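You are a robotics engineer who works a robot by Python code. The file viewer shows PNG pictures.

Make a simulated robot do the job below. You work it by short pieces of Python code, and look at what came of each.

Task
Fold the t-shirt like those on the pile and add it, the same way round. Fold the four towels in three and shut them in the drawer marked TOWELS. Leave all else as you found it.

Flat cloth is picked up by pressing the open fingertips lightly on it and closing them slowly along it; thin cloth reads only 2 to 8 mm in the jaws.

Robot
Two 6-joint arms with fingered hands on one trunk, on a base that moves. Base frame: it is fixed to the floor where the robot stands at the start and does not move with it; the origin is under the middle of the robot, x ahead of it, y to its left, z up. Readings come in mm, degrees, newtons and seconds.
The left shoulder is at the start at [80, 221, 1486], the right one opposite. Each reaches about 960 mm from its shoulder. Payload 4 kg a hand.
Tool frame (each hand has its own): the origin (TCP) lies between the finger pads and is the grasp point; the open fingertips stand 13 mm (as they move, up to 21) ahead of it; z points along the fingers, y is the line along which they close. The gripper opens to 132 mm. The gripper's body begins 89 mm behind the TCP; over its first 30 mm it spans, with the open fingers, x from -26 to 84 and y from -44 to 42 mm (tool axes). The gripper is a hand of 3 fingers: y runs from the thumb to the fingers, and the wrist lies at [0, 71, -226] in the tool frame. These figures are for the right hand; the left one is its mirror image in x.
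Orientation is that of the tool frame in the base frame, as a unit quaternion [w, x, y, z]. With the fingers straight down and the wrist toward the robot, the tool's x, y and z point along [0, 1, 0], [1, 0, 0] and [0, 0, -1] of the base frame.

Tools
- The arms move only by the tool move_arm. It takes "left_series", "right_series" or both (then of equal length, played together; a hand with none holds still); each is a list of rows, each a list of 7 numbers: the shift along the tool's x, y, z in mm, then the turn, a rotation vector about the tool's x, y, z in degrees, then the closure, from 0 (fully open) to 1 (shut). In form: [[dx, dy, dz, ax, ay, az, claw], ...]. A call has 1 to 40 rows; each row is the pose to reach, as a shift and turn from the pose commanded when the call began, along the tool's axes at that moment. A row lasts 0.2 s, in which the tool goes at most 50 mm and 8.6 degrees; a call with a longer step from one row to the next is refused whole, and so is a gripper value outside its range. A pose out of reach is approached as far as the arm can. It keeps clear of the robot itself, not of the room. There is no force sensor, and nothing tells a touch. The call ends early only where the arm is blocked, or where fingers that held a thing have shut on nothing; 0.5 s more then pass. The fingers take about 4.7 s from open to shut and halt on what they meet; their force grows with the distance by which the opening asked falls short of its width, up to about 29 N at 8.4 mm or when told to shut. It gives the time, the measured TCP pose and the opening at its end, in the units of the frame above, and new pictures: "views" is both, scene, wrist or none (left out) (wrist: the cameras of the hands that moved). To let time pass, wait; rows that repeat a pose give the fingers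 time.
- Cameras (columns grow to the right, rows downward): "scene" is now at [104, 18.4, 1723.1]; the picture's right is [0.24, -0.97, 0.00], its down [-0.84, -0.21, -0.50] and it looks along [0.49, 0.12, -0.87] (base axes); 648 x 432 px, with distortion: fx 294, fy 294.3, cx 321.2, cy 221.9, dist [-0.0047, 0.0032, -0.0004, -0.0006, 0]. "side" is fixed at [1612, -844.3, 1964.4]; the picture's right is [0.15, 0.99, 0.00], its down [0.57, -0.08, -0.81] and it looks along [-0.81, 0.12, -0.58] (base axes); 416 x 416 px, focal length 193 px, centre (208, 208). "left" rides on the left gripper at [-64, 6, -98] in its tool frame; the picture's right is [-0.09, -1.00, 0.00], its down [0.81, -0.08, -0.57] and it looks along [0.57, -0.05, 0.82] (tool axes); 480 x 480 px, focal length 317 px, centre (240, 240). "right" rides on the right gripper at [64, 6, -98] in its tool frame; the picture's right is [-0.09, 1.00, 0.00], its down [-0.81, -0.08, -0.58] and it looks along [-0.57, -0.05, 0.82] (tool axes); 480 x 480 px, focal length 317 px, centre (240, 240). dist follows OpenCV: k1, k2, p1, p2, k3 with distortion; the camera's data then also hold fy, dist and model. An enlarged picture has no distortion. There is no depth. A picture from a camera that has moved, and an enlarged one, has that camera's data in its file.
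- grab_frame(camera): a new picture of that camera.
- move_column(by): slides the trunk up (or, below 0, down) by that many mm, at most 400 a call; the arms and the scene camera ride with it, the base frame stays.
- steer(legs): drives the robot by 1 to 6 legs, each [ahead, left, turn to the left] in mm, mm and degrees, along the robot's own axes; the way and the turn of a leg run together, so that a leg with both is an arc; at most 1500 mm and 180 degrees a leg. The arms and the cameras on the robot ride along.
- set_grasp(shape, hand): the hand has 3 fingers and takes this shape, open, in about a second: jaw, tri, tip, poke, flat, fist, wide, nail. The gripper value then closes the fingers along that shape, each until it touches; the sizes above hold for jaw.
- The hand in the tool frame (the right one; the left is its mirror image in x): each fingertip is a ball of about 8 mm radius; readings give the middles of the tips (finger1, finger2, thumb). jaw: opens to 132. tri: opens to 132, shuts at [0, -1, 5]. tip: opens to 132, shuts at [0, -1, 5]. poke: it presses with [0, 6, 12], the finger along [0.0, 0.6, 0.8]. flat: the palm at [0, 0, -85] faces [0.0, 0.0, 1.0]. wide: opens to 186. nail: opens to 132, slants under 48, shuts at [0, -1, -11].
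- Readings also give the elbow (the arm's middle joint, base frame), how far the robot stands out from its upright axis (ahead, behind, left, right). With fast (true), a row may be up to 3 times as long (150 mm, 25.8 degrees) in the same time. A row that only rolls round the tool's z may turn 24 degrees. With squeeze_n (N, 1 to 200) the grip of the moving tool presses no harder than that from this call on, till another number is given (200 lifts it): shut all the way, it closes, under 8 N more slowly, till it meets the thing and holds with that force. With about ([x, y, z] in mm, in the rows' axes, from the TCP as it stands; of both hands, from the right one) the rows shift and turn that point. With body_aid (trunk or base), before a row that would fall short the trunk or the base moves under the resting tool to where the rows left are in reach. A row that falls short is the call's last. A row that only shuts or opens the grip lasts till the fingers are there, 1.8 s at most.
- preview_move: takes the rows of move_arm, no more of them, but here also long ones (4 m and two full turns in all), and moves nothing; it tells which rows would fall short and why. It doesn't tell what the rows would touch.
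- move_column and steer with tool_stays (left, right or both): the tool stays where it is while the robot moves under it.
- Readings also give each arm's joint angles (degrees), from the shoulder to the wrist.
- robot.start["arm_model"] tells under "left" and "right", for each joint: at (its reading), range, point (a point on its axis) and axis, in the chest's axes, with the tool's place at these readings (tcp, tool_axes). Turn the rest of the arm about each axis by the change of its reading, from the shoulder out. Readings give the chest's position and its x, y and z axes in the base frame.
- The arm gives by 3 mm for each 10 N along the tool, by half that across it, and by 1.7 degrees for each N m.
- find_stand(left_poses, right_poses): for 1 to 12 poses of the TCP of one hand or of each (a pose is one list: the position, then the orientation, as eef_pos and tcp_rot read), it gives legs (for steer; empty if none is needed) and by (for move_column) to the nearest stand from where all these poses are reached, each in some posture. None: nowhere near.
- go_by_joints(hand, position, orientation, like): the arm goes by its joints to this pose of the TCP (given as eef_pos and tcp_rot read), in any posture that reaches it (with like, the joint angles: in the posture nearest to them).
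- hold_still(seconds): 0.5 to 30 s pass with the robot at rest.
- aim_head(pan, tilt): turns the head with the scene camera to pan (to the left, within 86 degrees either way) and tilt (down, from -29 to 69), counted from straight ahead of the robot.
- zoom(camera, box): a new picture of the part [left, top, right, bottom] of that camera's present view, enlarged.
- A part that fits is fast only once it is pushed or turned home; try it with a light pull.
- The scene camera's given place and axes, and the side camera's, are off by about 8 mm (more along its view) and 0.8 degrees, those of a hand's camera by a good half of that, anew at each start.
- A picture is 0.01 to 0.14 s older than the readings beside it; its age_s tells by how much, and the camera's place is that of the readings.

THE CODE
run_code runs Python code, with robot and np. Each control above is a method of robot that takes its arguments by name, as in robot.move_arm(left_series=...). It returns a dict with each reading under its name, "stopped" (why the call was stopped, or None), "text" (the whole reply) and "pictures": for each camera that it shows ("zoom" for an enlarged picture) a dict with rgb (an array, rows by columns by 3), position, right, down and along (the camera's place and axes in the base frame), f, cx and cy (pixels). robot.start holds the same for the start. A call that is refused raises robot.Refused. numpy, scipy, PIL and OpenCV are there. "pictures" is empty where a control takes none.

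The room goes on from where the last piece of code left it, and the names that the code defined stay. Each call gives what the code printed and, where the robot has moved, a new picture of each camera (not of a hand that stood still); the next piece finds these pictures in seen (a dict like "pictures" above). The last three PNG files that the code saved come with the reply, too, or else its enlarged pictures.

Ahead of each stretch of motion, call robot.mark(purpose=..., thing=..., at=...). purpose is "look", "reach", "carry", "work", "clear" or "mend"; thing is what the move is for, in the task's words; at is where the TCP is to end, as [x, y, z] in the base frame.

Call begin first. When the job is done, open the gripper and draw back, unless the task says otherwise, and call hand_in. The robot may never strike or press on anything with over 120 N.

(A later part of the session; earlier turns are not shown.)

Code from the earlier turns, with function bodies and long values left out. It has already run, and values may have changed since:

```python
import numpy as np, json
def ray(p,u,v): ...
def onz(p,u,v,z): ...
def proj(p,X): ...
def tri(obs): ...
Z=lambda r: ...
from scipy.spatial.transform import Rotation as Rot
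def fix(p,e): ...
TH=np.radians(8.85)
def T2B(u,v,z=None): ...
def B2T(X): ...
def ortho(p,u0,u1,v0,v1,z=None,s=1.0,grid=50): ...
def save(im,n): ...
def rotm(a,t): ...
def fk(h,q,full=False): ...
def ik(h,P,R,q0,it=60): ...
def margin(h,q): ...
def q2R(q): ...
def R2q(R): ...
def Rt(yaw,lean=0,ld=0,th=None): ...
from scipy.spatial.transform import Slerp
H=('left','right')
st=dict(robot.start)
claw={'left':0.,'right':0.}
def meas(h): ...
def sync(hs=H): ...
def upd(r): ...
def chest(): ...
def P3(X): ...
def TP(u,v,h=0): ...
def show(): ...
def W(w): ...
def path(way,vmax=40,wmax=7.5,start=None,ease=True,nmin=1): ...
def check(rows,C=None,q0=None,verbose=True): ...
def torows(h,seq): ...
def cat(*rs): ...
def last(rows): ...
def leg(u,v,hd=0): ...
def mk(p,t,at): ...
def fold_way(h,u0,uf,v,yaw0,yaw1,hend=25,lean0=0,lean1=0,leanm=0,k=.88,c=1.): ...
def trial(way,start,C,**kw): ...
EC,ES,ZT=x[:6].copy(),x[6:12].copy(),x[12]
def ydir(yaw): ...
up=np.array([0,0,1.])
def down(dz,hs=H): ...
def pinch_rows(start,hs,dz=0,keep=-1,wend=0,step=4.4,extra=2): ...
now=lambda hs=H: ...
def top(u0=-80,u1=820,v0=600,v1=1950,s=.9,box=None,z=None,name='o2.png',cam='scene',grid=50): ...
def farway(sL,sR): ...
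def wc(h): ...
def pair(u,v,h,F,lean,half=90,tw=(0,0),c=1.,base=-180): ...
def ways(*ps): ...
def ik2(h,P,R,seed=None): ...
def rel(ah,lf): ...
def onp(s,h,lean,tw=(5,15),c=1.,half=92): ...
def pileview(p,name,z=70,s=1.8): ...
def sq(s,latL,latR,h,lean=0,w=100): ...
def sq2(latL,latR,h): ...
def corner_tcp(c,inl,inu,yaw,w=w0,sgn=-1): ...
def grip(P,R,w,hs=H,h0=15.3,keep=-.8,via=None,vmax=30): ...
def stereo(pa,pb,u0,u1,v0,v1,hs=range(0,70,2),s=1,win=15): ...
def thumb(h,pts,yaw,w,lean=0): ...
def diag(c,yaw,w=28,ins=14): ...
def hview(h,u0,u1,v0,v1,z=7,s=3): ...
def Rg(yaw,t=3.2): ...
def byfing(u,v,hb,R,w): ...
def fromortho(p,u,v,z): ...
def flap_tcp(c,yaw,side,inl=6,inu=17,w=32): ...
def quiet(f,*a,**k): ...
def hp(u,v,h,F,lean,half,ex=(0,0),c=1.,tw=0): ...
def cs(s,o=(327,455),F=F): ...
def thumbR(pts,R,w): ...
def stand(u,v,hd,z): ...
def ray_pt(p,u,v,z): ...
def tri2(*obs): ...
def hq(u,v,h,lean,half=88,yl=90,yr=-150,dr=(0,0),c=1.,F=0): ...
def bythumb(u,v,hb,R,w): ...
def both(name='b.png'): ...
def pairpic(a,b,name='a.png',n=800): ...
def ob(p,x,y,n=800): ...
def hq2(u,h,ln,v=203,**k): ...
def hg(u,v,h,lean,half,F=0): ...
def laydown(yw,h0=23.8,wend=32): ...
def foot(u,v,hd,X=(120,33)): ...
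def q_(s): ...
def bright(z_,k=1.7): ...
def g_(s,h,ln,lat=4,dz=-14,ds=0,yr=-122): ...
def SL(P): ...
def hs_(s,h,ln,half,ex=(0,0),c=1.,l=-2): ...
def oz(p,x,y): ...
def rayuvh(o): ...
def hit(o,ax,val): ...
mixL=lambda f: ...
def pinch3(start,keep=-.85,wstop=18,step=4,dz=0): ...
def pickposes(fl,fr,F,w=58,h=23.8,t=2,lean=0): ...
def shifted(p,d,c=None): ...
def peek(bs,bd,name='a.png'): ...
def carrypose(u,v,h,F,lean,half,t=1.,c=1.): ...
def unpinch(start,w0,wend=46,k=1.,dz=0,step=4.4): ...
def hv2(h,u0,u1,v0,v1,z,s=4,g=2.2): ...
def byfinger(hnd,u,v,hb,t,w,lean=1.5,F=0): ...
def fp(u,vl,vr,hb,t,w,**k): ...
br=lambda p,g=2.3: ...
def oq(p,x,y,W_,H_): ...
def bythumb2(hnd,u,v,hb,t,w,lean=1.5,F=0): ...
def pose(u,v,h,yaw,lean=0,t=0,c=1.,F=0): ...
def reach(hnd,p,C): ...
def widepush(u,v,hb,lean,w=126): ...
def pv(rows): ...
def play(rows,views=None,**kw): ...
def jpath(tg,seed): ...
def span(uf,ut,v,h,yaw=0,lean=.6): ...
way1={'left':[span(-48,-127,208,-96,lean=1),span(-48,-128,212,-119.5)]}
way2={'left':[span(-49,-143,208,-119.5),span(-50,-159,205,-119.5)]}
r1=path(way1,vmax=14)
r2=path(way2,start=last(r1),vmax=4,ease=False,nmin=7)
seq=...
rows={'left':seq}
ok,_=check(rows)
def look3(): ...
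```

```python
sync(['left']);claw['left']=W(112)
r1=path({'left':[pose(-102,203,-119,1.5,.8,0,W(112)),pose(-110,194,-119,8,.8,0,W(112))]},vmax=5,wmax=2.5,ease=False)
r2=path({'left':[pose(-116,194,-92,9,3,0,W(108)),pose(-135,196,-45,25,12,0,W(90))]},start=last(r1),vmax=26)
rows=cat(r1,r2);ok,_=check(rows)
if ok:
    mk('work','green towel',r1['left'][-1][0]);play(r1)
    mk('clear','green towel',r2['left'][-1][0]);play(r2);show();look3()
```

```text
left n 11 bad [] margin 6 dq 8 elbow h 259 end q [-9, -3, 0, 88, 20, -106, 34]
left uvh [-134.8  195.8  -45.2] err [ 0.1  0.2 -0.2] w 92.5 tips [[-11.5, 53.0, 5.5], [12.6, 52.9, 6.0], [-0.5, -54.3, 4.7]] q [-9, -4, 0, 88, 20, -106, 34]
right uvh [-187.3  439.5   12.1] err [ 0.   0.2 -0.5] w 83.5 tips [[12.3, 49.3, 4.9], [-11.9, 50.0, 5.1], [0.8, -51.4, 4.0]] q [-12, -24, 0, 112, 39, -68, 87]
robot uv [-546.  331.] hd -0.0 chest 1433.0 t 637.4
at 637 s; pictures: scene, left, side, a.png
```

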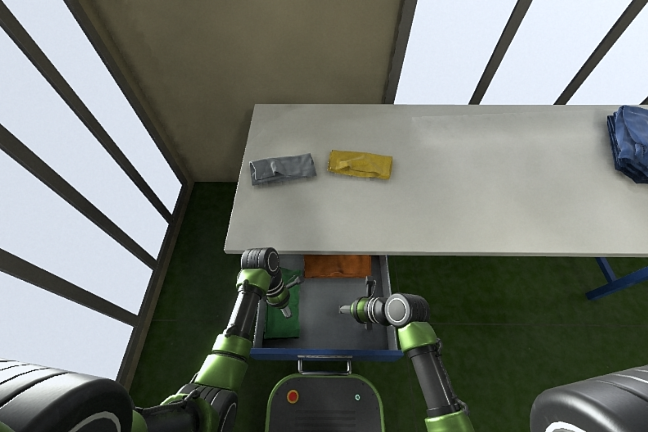

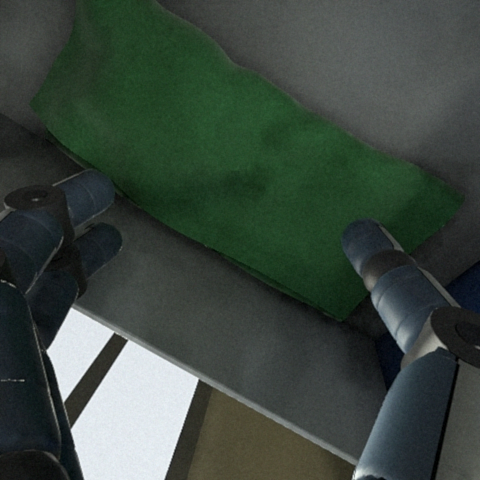

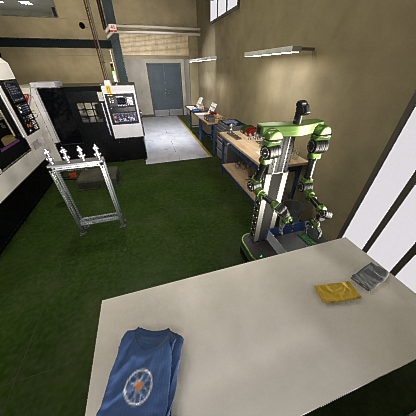

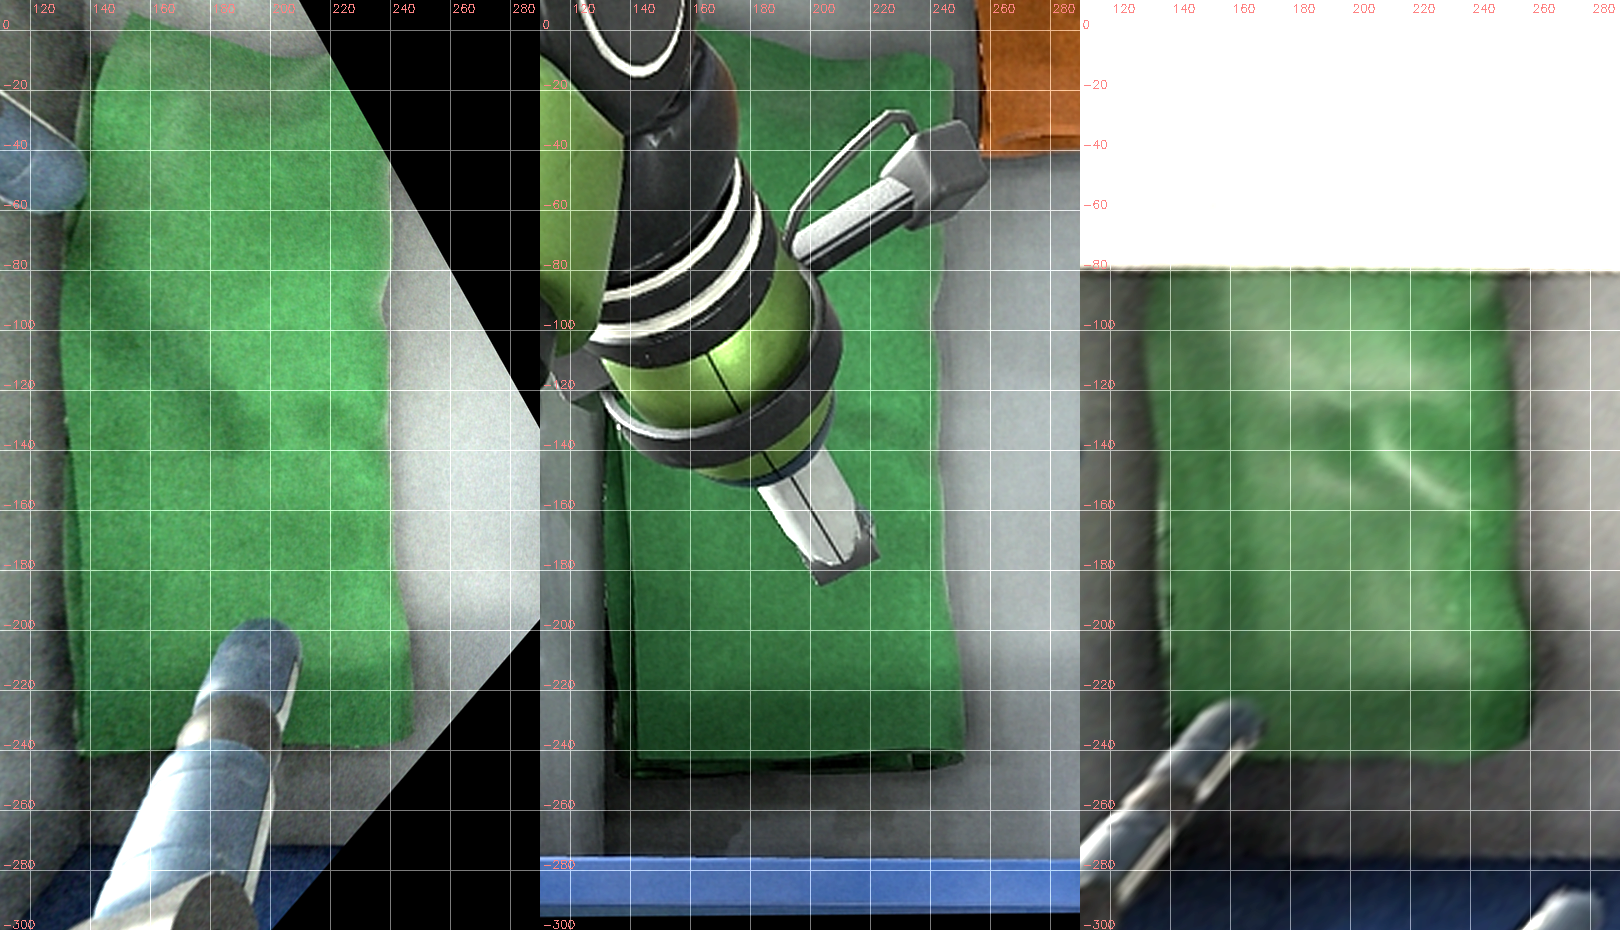

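```python
p_=top(230,500,0,640,s=2.2,z=ZT+14,name='a.png')
def qs(ps,C):
    c,Rc=C;o=[]
    for p in ps:
        for h in H:
            q,e=ik(h,Rc.T@(p[h][0]-c),Rc.T@p[h][1],np.array([0,20,0,70,40,-90,95.]))
            o.append((round(e),int(q[1]),int(q[3]),int(q[5])))
    return o
for cz in (1370,1340,1310):
    print('cz',cz)
    for (ru,rv,hd) in ((-335,310,12),(-335,280,8)):
        C=stand(ru,rv,hd,cz);print(' grey',ru,rv,hd,qs([pickposes((338,62),(380,272),11.5,lean=2),carrypose(359,167,23,11.5,2,58),carrypose(340,170,95,11.5,8,70)],C))
    for (ru,rv,hd) in ((-335,360,-9),(-325,370,-8)):
        C=stand(ru,rv,hd,cz);print(' yellow',ru,rv,hd,qs([pickposes((400,358),(366,578),-9,lean=2),carrypose(383,468,23,-9,2,58),carrypose(365,466,95,-9,8,70)],C))
    for ru in (-550,-590):
        C=stand(ru,376,0,cz);print(' place',ru,qs([carrypose(-100,376,85,0,12,70),carrypose(-102,376,-116,0,2,70),carrypose(-224,376,0,0,8,70),carrypose(-224,376,-116,0,1,70)],C))
```

```text
cz 1370
 grey -335 310 12 [(0, 47, 32, -75), (0, 45, 35, -76), (0, 47, 31, -74), (0, 46, 34, -75), (0, 34, 66, -87), (0, 34, 67, -88)]
 grey -335 280 8 [(0, 41, 43, -78), (0, 48, 30, -76), (0, 41, 42, -77), (0, 49, 28, -75), (0, 31, 71, -88), (0, 35, 65, -88)]
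 yellow -335 360 -9 [(0, 57, 12, -68), (3, 56, 14, -68), (3, 61, 4, -64), (5, 63, 2, -62), (0, 38, 61, -86), (0, 38, 60, -85)]
 yellow -325 370 -8 [(0, 49, 28, -75), (0, 48, 31, -74), (0, 51, 24, -73), (0, 49, 29, -73), (0, 36, 64, -87), (0, 35, 65, -86)]
 place -550 [(0, -4, 119, -92), (0, -4, 119, -92), (0, 0, 81, -73), (0, 0, 81, -73), (0, -22, 121, -77), (0, -22, 121, -77), (0, -16, 97, -70), (0, -16, 97, -70)]
 place -590 [(0, 1, 112, -92), (0, 1, 112, -92), (0, 6, 73, -73), (0, 6, 73, -73), (0, -16, 116, -80), (0, -16, 116, -80), (0, -11, 92, -72), (0, -11, 92, -72)]
cz 1340
 grey -335 310 12 [(0, 45, 42, -81), (0, 43, 44, -82), (0, 45, 41, -80), (0, 44, 43, -80), (0, 35, 70, -91), (0, 35, 71, -91)]
 grey -335 280 8 [(0, 40, 50, -83), (0, 45, 40, -82), (0, 40, 49, -81), (0, 46, 39, -81), (0, 32, 75, -91), (0, 36, 69, -92)]
 yellow -335 360 -9 [(0, 49, 33, -78), (0, 50, 31, -77), (0, 50, 31, -77), (0, 51, 29, -75), (0, 38, 65, -90), (0, 38, 64, -89)]
 yellow -325 370 -8 [(0, 46, 39, -81), (0, 45, 41, -80), (0, 47, 37, -79), (0, 46, 39, -79), (0, 36, 68, -91), (0, 36, 69, -90)]
 place -550 [(0, -2, 122, -96), (0, -2, 122, -96), (0, 0, 87, -77), (0, 0, 87, -77), (0, -22, 125, -81), (0, -22, 125, -81), (0, -17, 103, -74), (0, -17, 103, -73)]
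 place -590 [(0, 3, 116, -96), (0, 3, 116, -96), (0, 5, 80, -77), (0, 5, 80, -77), (0, -16, 121, -84), (0, -16, 121, -84), (0, -12, 98, -76), (0, -12, 98, -76)]
cz 1310
 grey -335 310 12 [(0, 44, 48, -86), (0, 43, 50, -86), (0, 44, 48, -85), (0, 43, 49, -85), (0, 36, 73, -94), (0, 36, 74, -94)]
 grey -335 280 8 [(0, 40, 56, -87), (0, 44, 47, -86), (0, 40, 55, -86), (0, 45, 46, -85), (0, 33, 78, -95), (0, 37, 72, -95)]
 yellow -335 360 -9 [(0, 47, 41, -84), (0, 48, 40, -82), (0, 48, 40, -82), (0, 49, 39, -81), (0, 39, 68, -93), (0, 39, 68, -92)]
 yellow -325 370 -8 [(0, 45, 46, -86), (0, 44, 48, -85), (0, 46, 45, -84), (0, 45, 46, -83), (0, 38, 71, -94), (0, 37, 72, -93)]
 place -550 [(0, 0, 125, -100), (0, 0, 125, -100), (0, -1, 93, -81), (0, -1, 93, -81), (0, -21, 130, -86), (0, -21, 130, -86), (0, -18, 109, -77), (0, -18, 109, -77)]
 place -590 [(0, 5, 119, -100), (0, 5, 119, -100), (0, 4, 86, -81), (0, 4, 86, -81), (0, -15, 125, -89), (0, -15, 125, -89), (0, -12, 104, -80), (0, -12, 104, -80)]
at 637 s; pictures: a.png
```

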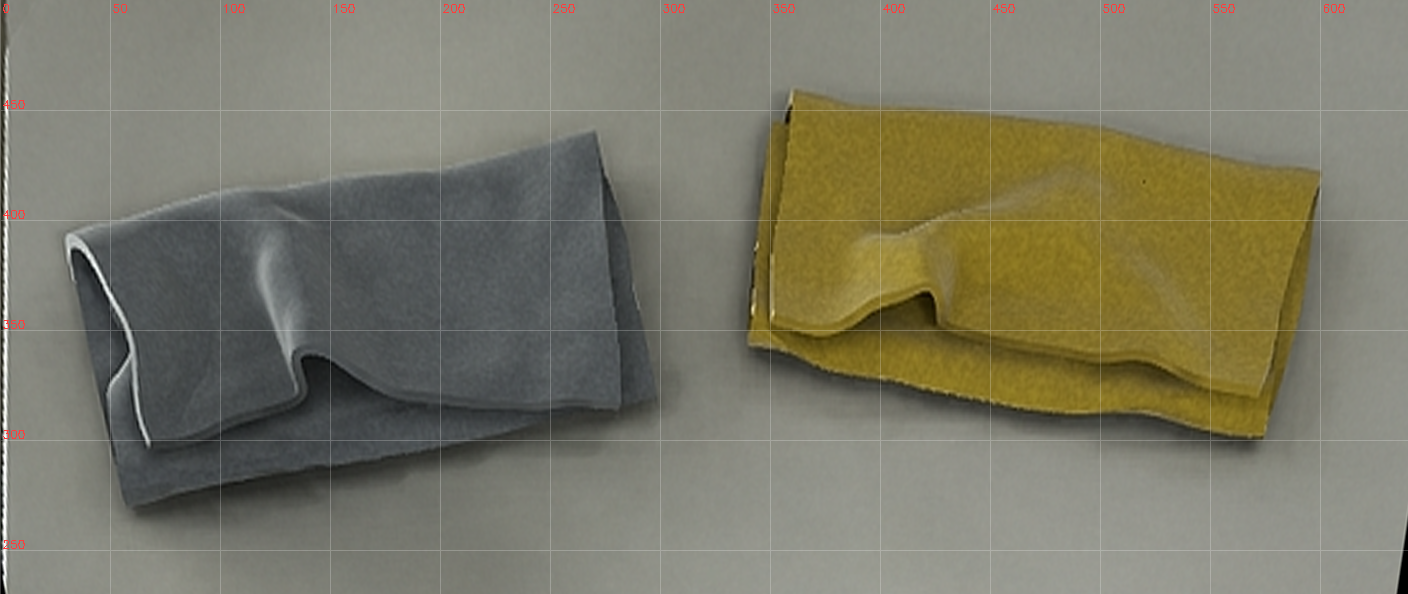

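```python
def xform(ps,A,B):
    (ca,Ra),(cb,Rb)=A,B
    return {h:(cb+Rb@Ra.T@(ps[h][0]-ca),Rb@Ra.T@ps[h][1],ps[h][2]) for h in ps}
def mypos():
    x_,y_,a_=st['robot x, y, heading'];u_,v_=B2T([x_,y_]);return stand(u_,v_,a_-np.degrees(TH),st['chest position'][2])
def pick2(fl,fr,F,wl,wr,h=23.8,t=2,lean=1.5):
    return {'left':pickposes(fl,fr,F,wl,h,t,lean)['left'],'right':pickposes(fl,fr,F,wr,h,t,lean)['right']}
def mix(a,b,f,dz=0):
    return {h:(a[h][0]+(b[h][0]-a[h][0])*f+up*dz,Slerp([0,1],Rot.from_matrix([a[h][1],b[h][1]]))(f).as_matrix(),a[h][2]+(b[h][2]-a[h][2])*f) for h in a}
sync();claw['left']=W(92);claw['right']=W(84)
G=pick2((331,58),(377,279),11.5,70,48)
hov=shifted(G,up*56-ydir(11)*22)
pre=xform(hov,stand(-335,300,11,1325),mypos())
print({h:P3(pre[h][0]).round(0) for h in H})
N=now()
m1={'left':pose(-118,205,50,58,13,0,W(84)),'right':pose(-125,436,80,-90,13,0,W(72))}
rows=path(ways(m1,mix(m1,pre,.55,20),pre),vmax=42)
ok,_=check(rows);t_=pv(rows);print(t_[:200])
print([P3(a[0]).round(0).tolist() for a in rows['left']])
print(leg(-335,300,11),foot(-335,300,11))
```

```text
{'left': array([132., 264., 188.]), 'right': array([134., 414., 188.])}
left n 14 bad [] margin 8 dq 8 elbow h 259 end q [-8, 38, 0, 67, 37, -95, 105]
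right n 14 bad [] margin 16 dq 10 elbow h 259 end q [-7, 38, 0, 67, 38, -96, 104]
arm-arm 143
every row is in reach
left fingertips at the last pose, as now bent (base frame): [[774.0, 272.0, 982.0], [751.0, 268.0, 982.0], [780.0, 165.0, 979.0]]
right fingertips at the last pose, as now bent (
[[-135.0, 196.0, -39.0], [-134.0, 197.0, -24.0], [-131.0, 199.0, -4.0], [-127.0, 201.0, 16.0], [-122.0, 203.0, 37.0], [-114.0, 206.0, 58.0], [-91.0, 212.0, 82.0], [-56.0, 220.0, 105.0], [-16.0, 229.0, 128.0], [21.0, 238.0, 146.0], [55.0, 246.0, 162.0], [91.0, 255.0, 176.0], [120.0, 261.0, 185.0], [132.0, 264.0, 188.0]]
[213.67268215008124, 10.385626219119056, 11.049999999999999] 207.9423688598655
at 637 s; pictures: scene, side
```

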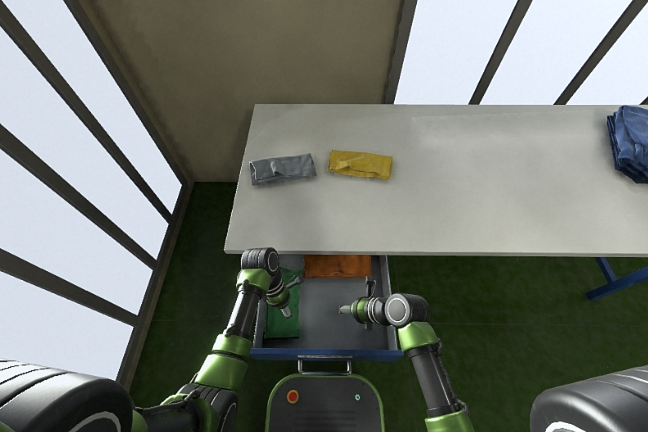

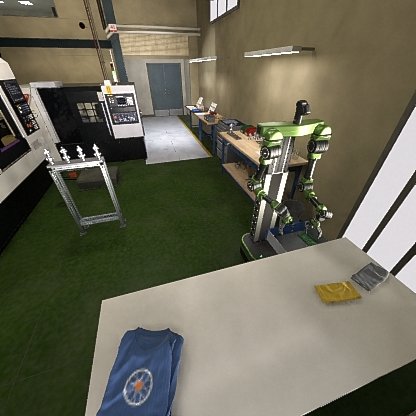

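```python
mk('reach','grey towel',G['right'][0])
play(rows)
upd(robot.steer(legs=[leg(-335,300,11)]))
upd(robot.move_column(by=1325-st['chest position'][2]));sync();show()
save(np.hstack([hview('left',250,450,10,170,z=16,s=4),hview('right',250,450,170,330,z=16,s=4)]),'a.png')
```

```text
left uvh [319.8 104.2  81.2] err [0. 0. 0.] w 69.8 tips [[-12.6, 42.6, 5.8], [11.7, 43.3, 5.0], [0.3, -43.9, 3.5]] q [-9, 37, 0, 69, 37, -96, 106]
right uvh [350.3 250.3  81.2] err [0. 0. 0.] w 48.6 tips [[11.6, 32.6, 4.9], [-11.6, 31.3, 4.3], [0.1, -32.6, 4.6]] q [-8, 37, 0, 69, 38, -97, 105]
robot uv [-332.  303.] hd 11.3 chest 1325.0 t 644.5
at 644 s; pictures: scene, right, left, side, a.png
```

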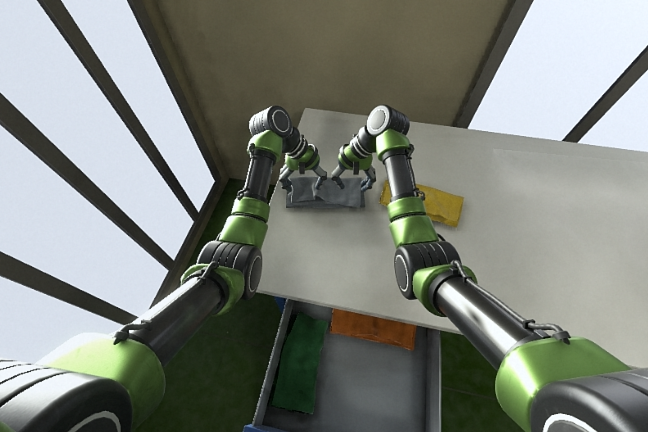

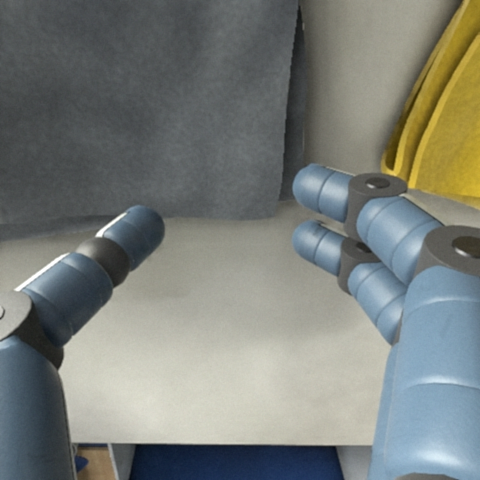

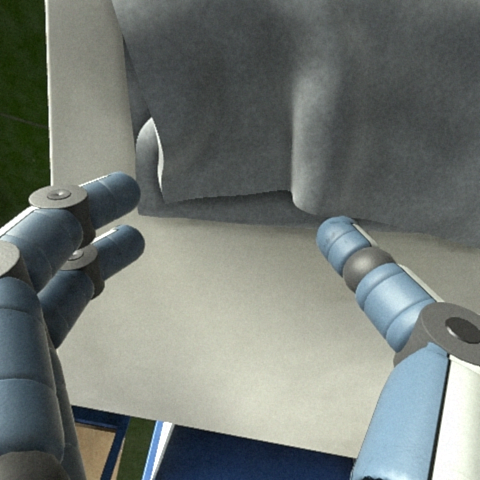

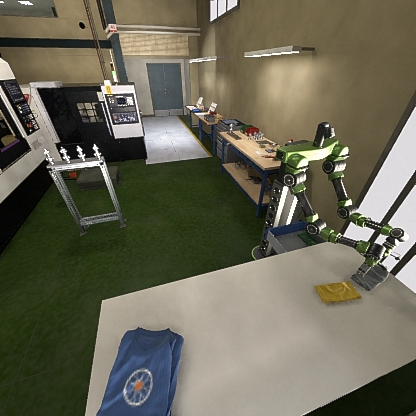

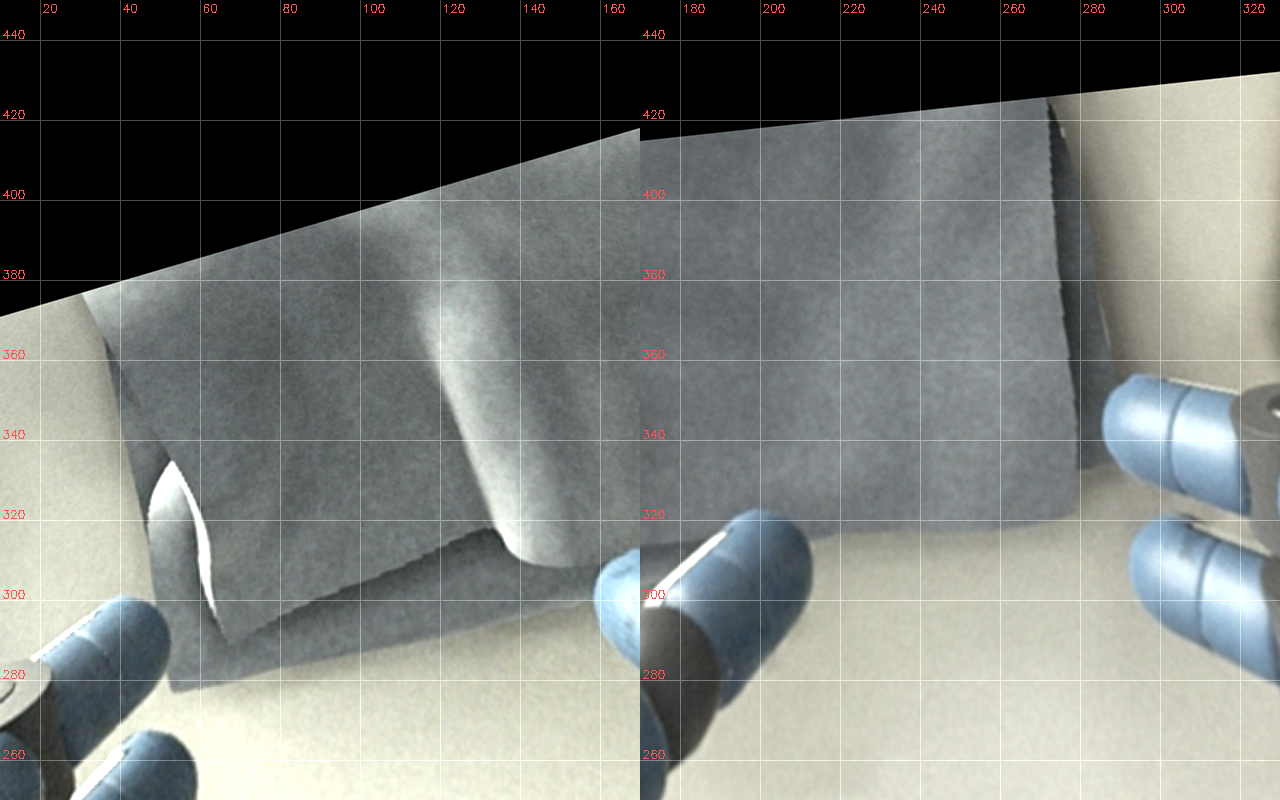

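```python
G=pick2((329,62),(377,271),6.5,66,50)
r1=path(ways(shifted(G,up*24-ydir(11)*2),G),vmax=20)
def pinch4(start,keep,wstop=17,step=4):
    ws={h:(1-start[h][2])*132 for h in H};n=int(np.ceil((max(ws.values())-wstop)/step));out={}
    for h in H:
        P,R,c=start[h];w=ws[h];yv=R[:,1].copy();yv[2]=0
        seq=list(np.linspace(w,wstop,n+1)[1:])+[13,9,4,0,0]
        out[h]=[(P+keep[h]*yv*(w-max(wi,wstop))/2,R,W(wi)) for wi in seq]
    return out
r2=pinch4(last(r1),{'left':-.55,'right':-.8})
rows=cat(r1,r2);ok,_=check(rows);t_=pv(rows);print(t_[:200])
if ok and t_.startswith('every'):
    play(rows);show();both('c.png')
    za,zb=peek([275,165,375,232],[348,252,394,298])
```

```text
left n 24 bad [] margin 19 dq 4 elbow h 255 end q [-10, 41, 0, 53, 38, -88, 95]
right n 24 bad [] margin 19 dq 4 elbow h 257 end q [-9, 42, 0, 51, 37, -82, 102]
arm-arm 107
every row is in reach
left fingertips at the last pose, as now bent (base frame): [[948.0, 440.0, 817.0], [925.0, 434.0, 817.0], [959.0, 353.0, 815.0]]
right fingertips at the last pose, as now bent (
left uvh [334.5 116.4  24.4] err [-0.8  0.   0.6] w 19.4 tips [[-11.8, 14.4, 4.1], [11.6, 13.8, 2.9], [-0.9, -11.5, 1.2]] q [-10, 40, 0, 54, 37, -89, 96]
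right uvh [371.8 224.7  24.4] err [ 0.  -0.1  0.6] w 14.0 tips [[11.4, 10.5, 3.7], [-12.0, 11.1, 2.9], [-0.1, -6.1, -1.1]] q [-9, 42, 0, 52, 36, -83, 102]
robot uv [-332.  303.] hd 11.3 chest 1325.0 t 649.3
at 649 s; pictures: scene, right, left, side, c.png, a.png
```

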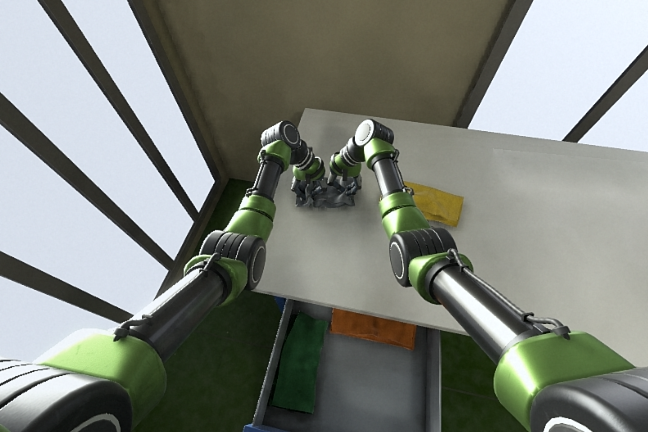

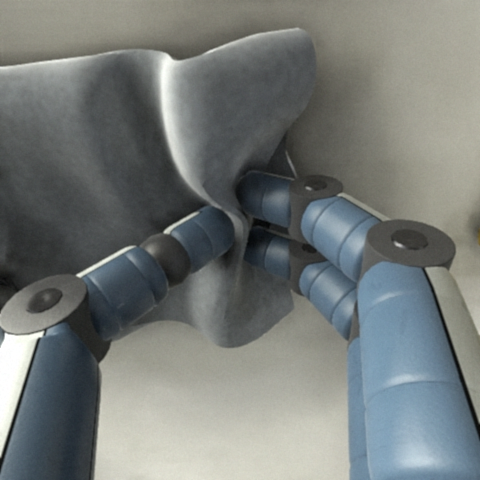

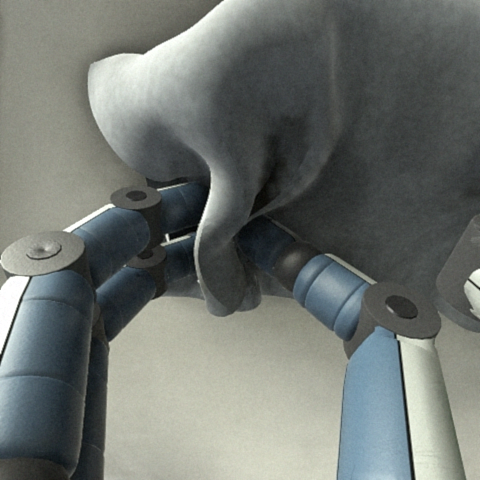

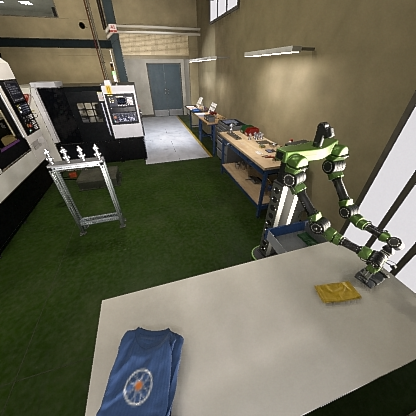

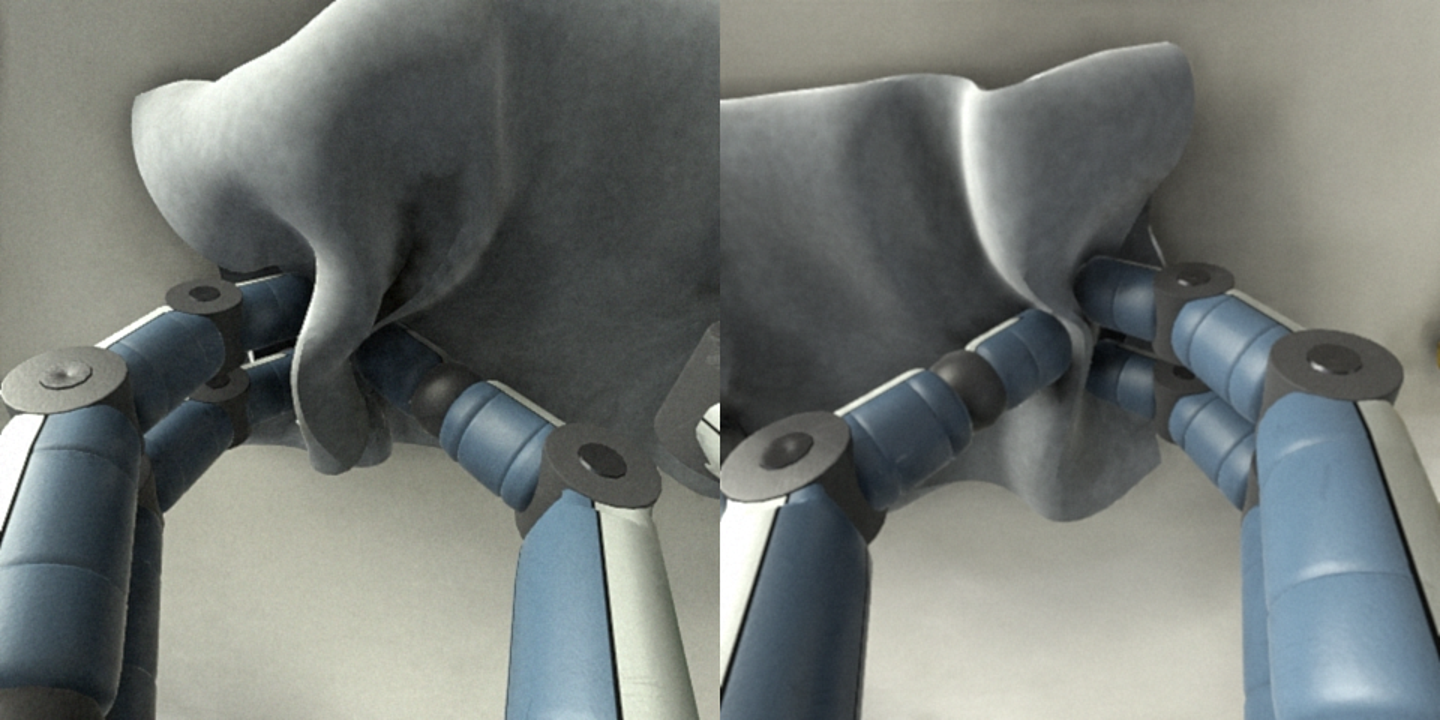

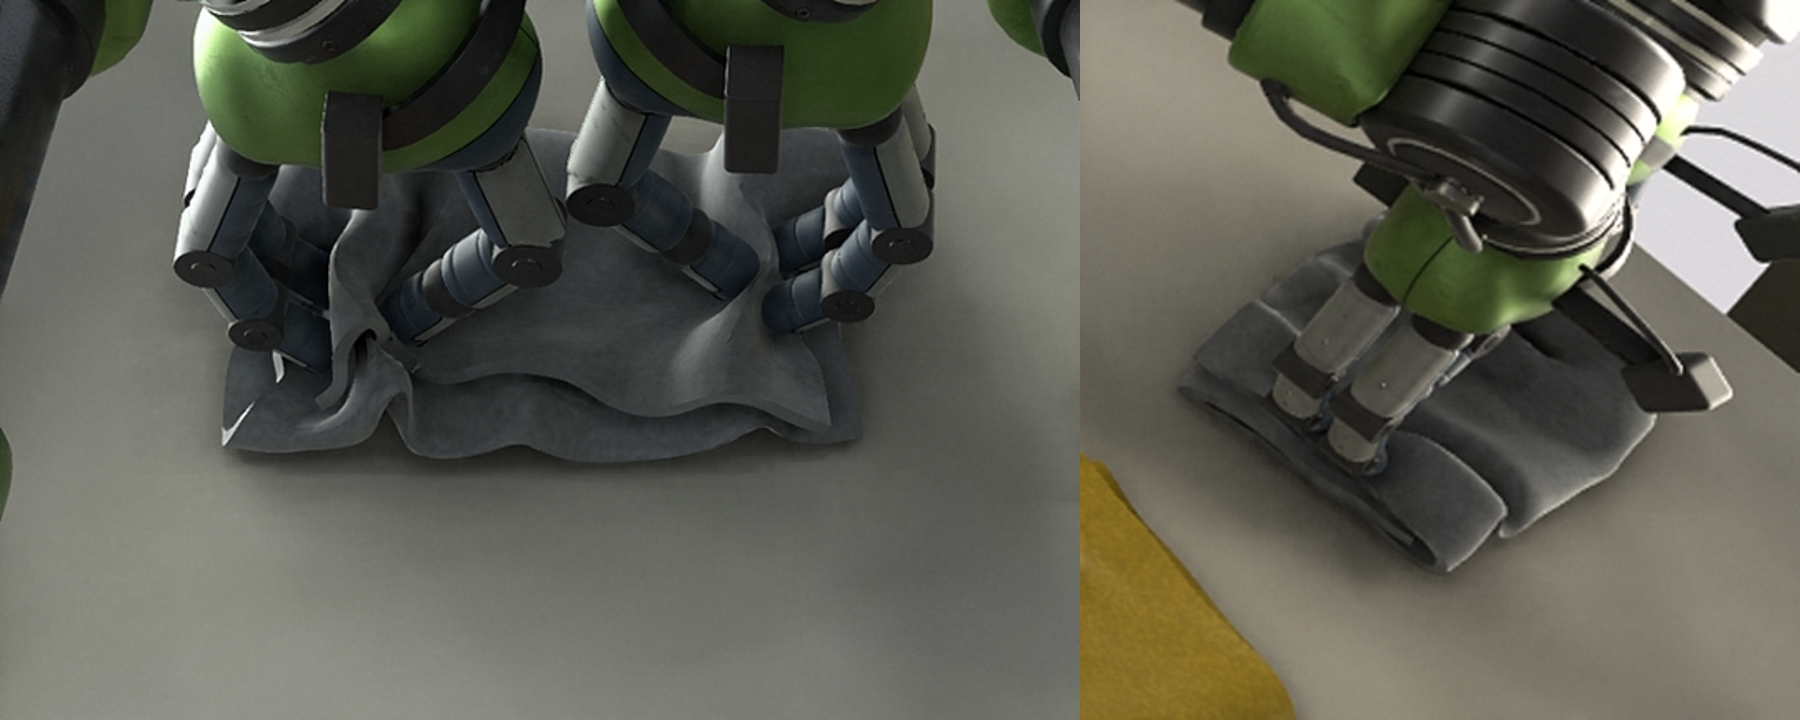

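```python
E=now();Cg=(E['left'][0]+E['right'][0])/2
def rigid(E,C0,F0,u,v,h,F,lean,spread,lean0=1.5):
    """move the held pair as a unit: centre to (u,v,h), towel axis F0->F, lean, each hand further out by spread"""
    Rz=rotm(up,np.radians(F-F0));Rl=rotm(np.cross([0,0,-1.],ydir(F)),np.radians(lean-lean0));out={}
    for hnd,s in (('left',1),('right',-1)):
        out[hnd]=(TP(u,v,h)+Rz@(E[hnd][0]-C0)+ydir(F+90)*s*spread,Rl@Rz@E[hnd][1],1.)
    return out
ug,vg,_=P3(Cg);print(ug,vg)
Eg=E
rg=lambda *a:rigid(Eg,Cg,12,*a)
rows=path(ways(rg(ug-2,vg,48,12,2,3),rg(ug-12,vg+2,72,12,4,5)),vmax=14);ok,_=check(rows)
mk('carry','grey towel',TP(-102,435,-115))
play(rows);show();both('c.png')
za,zb=peek([275,165,375,232],[348,248,394,294])
```

```text
353.4804751277682 170.6094409898877
left n 6 bad [] margin 20 dq 4 elbow h 251 end q [-9, 37, 0, 68, 37, -95, 100]
right n 6 bad [] margin 25 dq 4 elbow h 255 end q [-9, 38, 0, 66, 36, -90, 107]
arm-arm 108
left uvh [321.9 114.3  71. ] err [-0.2 -0.6 -1. ] w 18.7 tips [[-11.8, 14.4, 4.1], [11.6, 13.8, 2.9], [-0.9, -11.5, 1.2]] q [-10, 36, 0, 68, 37, -96, 101]
right uvh [360.2 231.2  71. ] err [-0.6  0.2 -1. ] w 13.3 tips [[11.8, 9.5, 4.6], [-11.1, 10.0, 2.5], [0.4, -7.0, 0.5]] q [-9, 37, 0, 67, 36, -90, 107]
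robot uv [-332.  303.] hd 11.3 chest 1324.9 t 651.0
at 651 s; pictures: scene, right, left, side, c.png, a.png
```

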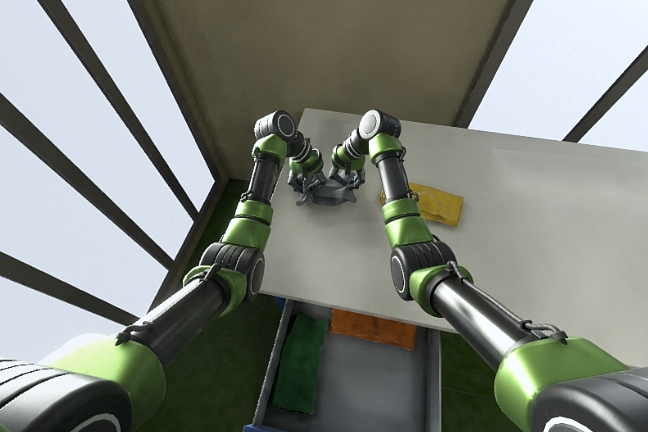

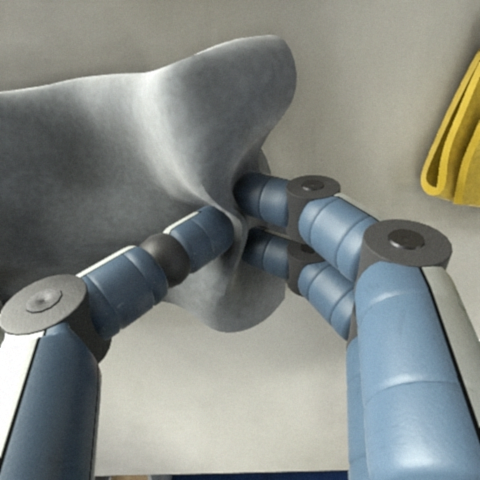

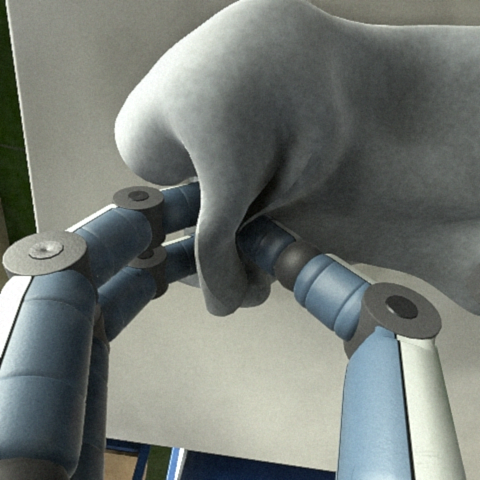

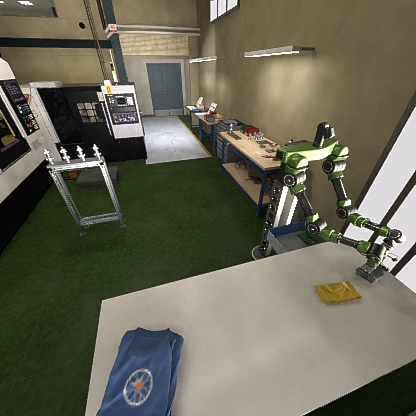

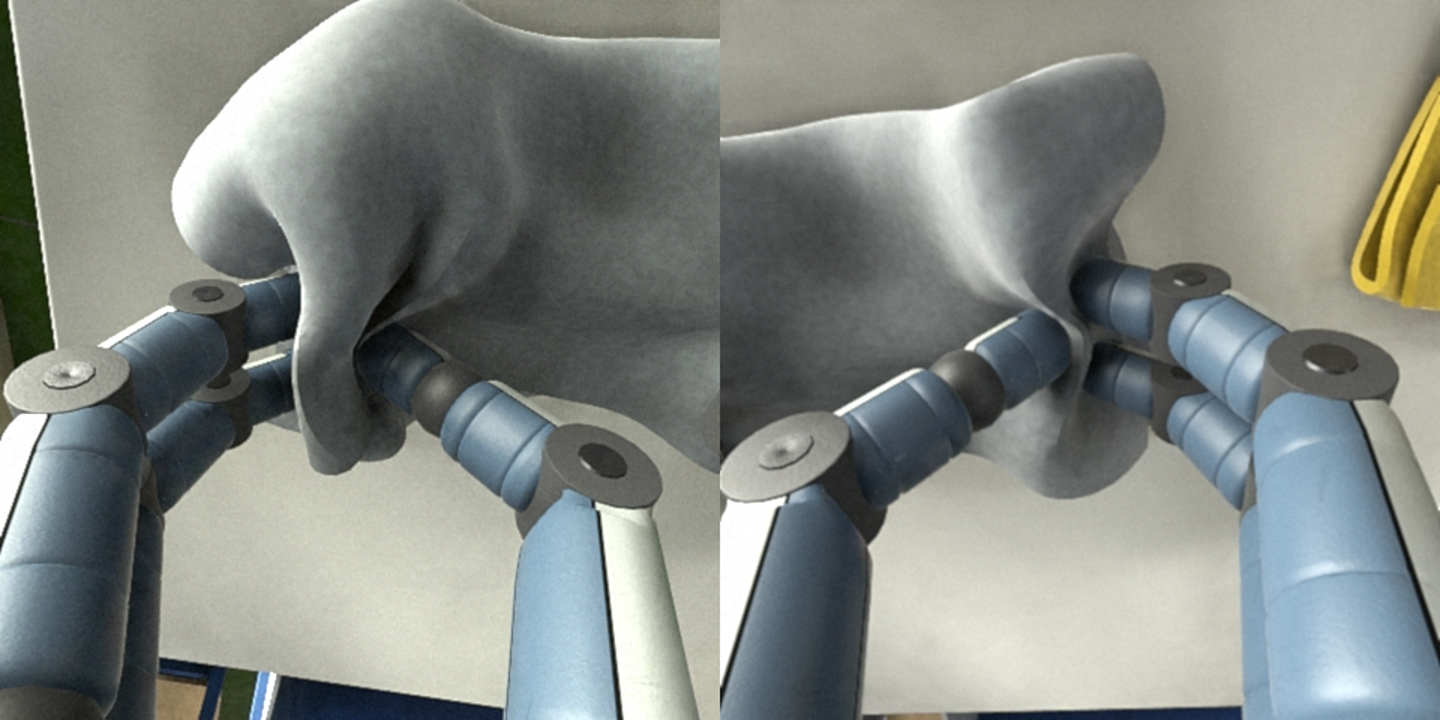

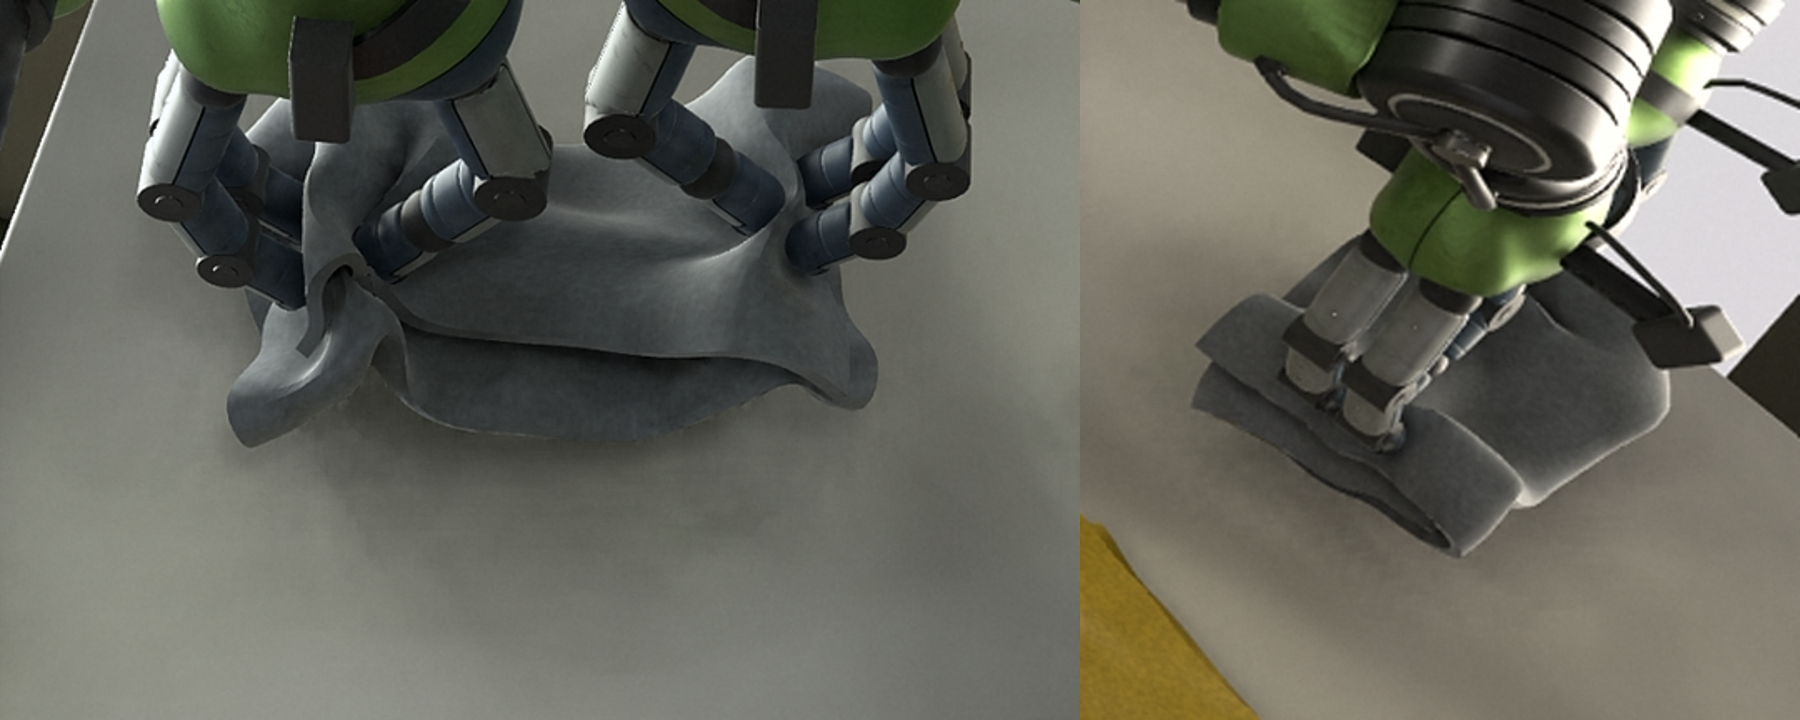

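```python
rows=path(ways(rg(ug-50,vg+10,102,12,7,6)),vmax=22);ok,_=check(rows)
play(rows)
upd(robot.steer(legs=[leg(-580,380,0)]));show()
Cn=(meas('left')[0]+meas('right')[0])/2;print(P3(Cn))
sync()
way=ways(rg(-20,382,100,0,9,6),rg(-98,383,70,0,8,6),rg(-108,383,0,0,5,6),rg(-105,383,-70,0,3,6),rg(-103,383,-114.5,0,2,6))
rows=path(way,vmax=34);ok,_=check(rows);t_=pv(rows);print(t_[:200])
for hh,sx in (('left',-84),('right',84)):print([(P3(P+R@np.array([sx,6,-98])).round(0).tolist()) for P,R,c in rows[hh]][-8:])
p_=top(-300,60,100,560,s=2.2,z=ZT-128,name='a.png')
```

```text
left n 5 bad [] margin 14 dq 5 elbow h 221 end q [-10, 30, 0, 85, 37, -101, 105]
right n 5 bad [] margin 20 dq 5 elbow h 223 end q [-10, 30, 0, 84, 36, -95, 111]
arm-arm 117
left uvh [ 56.6 321.2 101. ] err [-193.9 -233.1   -1. ] w 18.7 tips [[-11.8, 14.4, 4.1], [12.3, 12.8, 2.4], [-0.9, -11.5, 1.2]] q [-10, 29, 0, 86, 38, -101, 106]
right uvh [ 71.2 445.  100.8] err [-217.3 -240.9   -1.2] w 13.0 tips [[11.8, 9.5, 4.6], [-11.1, 10.0, 2.5], [-0.3, -7.2, -0.5]] q [-10, 30, 0, 84, 36, -96, 111]
robot uv [-584.  380.] hd -0.4 chest 1324.9 t 655.3
[ 63.865 383.137 100.899]
left n 13 bad [] margin 11 dq 7 elbow h 154 end q [-14, 4, 0, 86, 38, -82, 95]
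right n 13 bad [] margin 16 dq 7 elbow h 154 end q [-13, 4, 0, 85, 36, -77, 103]
arm-arm 118
every row is in reach
left fingertips at the last pose, as now bent (base frame): [[552.0, 140.0, 680.0], [528.0, 138.0, 680.0], [541.0, 114.0, 682.0]]
right fingertips at the last pose, as now bent (
[[-33.0, 326.0, 183.0], [-39.0, 326.0, 158.0], [-40.0, 326.0, 122.0], [-38.0, 326.0, 88.0], [-35.0, 326.0, 55.0], [-32.0, 326.0, 22.0], [-30.0, 326.0, -3.0], [-29.0, 326.0, -13.0]]
[[-20.0, 456.0, 183.0], [-26.0, 456.0, 158.0], [-27.0, 456.0, 122.0], [-26.0, 456.0, 88.0], [-22.0, 456.0, 55.0], [-19.0, 456.0, 22.0], [-17.0, 456.0, -3.0], [-16.0, 456.0, -13.0]]
at 655 s; pictures: scene, right, left, side, a.png
```

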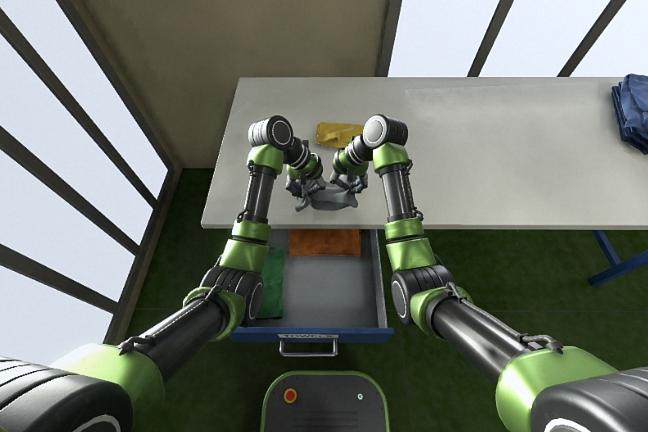

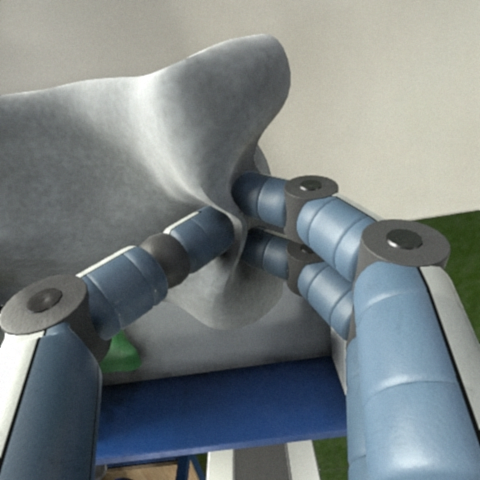

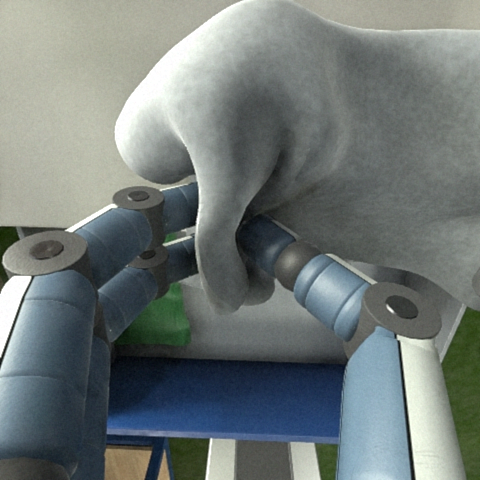

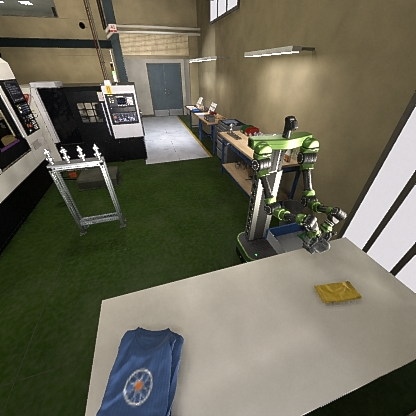

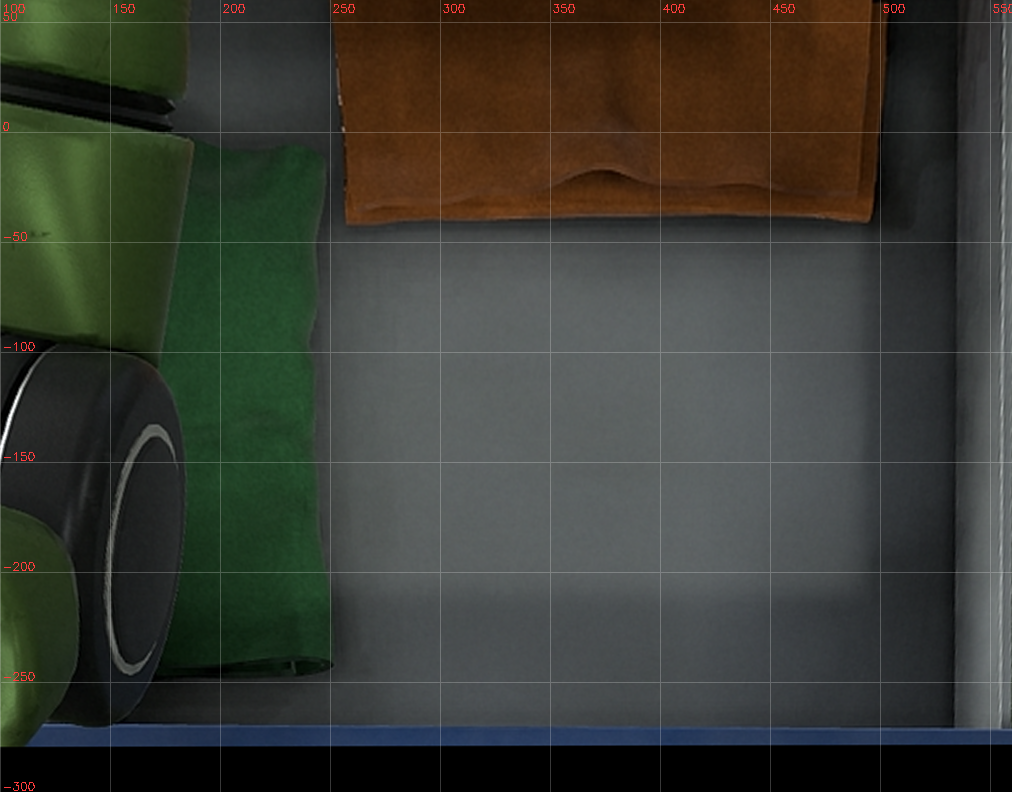

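```python
play(rows);show();both('c.png')
za,zb=peek([260,228,390,315],[280,205,340,265])
```

```text
left uvh [-110.5  321.2 -113.1] err [-0.8 -1.   1.4] w 18.7 tips [[-12.1, 13.0, 2.9], [12.3, 12.8, 2.4], [-0.9, -11.5, 1.2]] q [-14, 3, 0, 86, 37, -82, 96]
right uvh [ -96.6  445.1 -113.1] err [-0.3  0.4  1.4] w 12.6 tips [[11.8, 9.5, 4.6], [-11.1, 10.0, 2.5], [-0.3, -7.2, -0.5]] q [-13, 4, 0, 86, 36, -76, 103]
robot uv [-584.  380.] hd -0.4 chest 1325.0 t 658.4
at 658 s; pictures: scene, right, left, side, c.png, a.png
```

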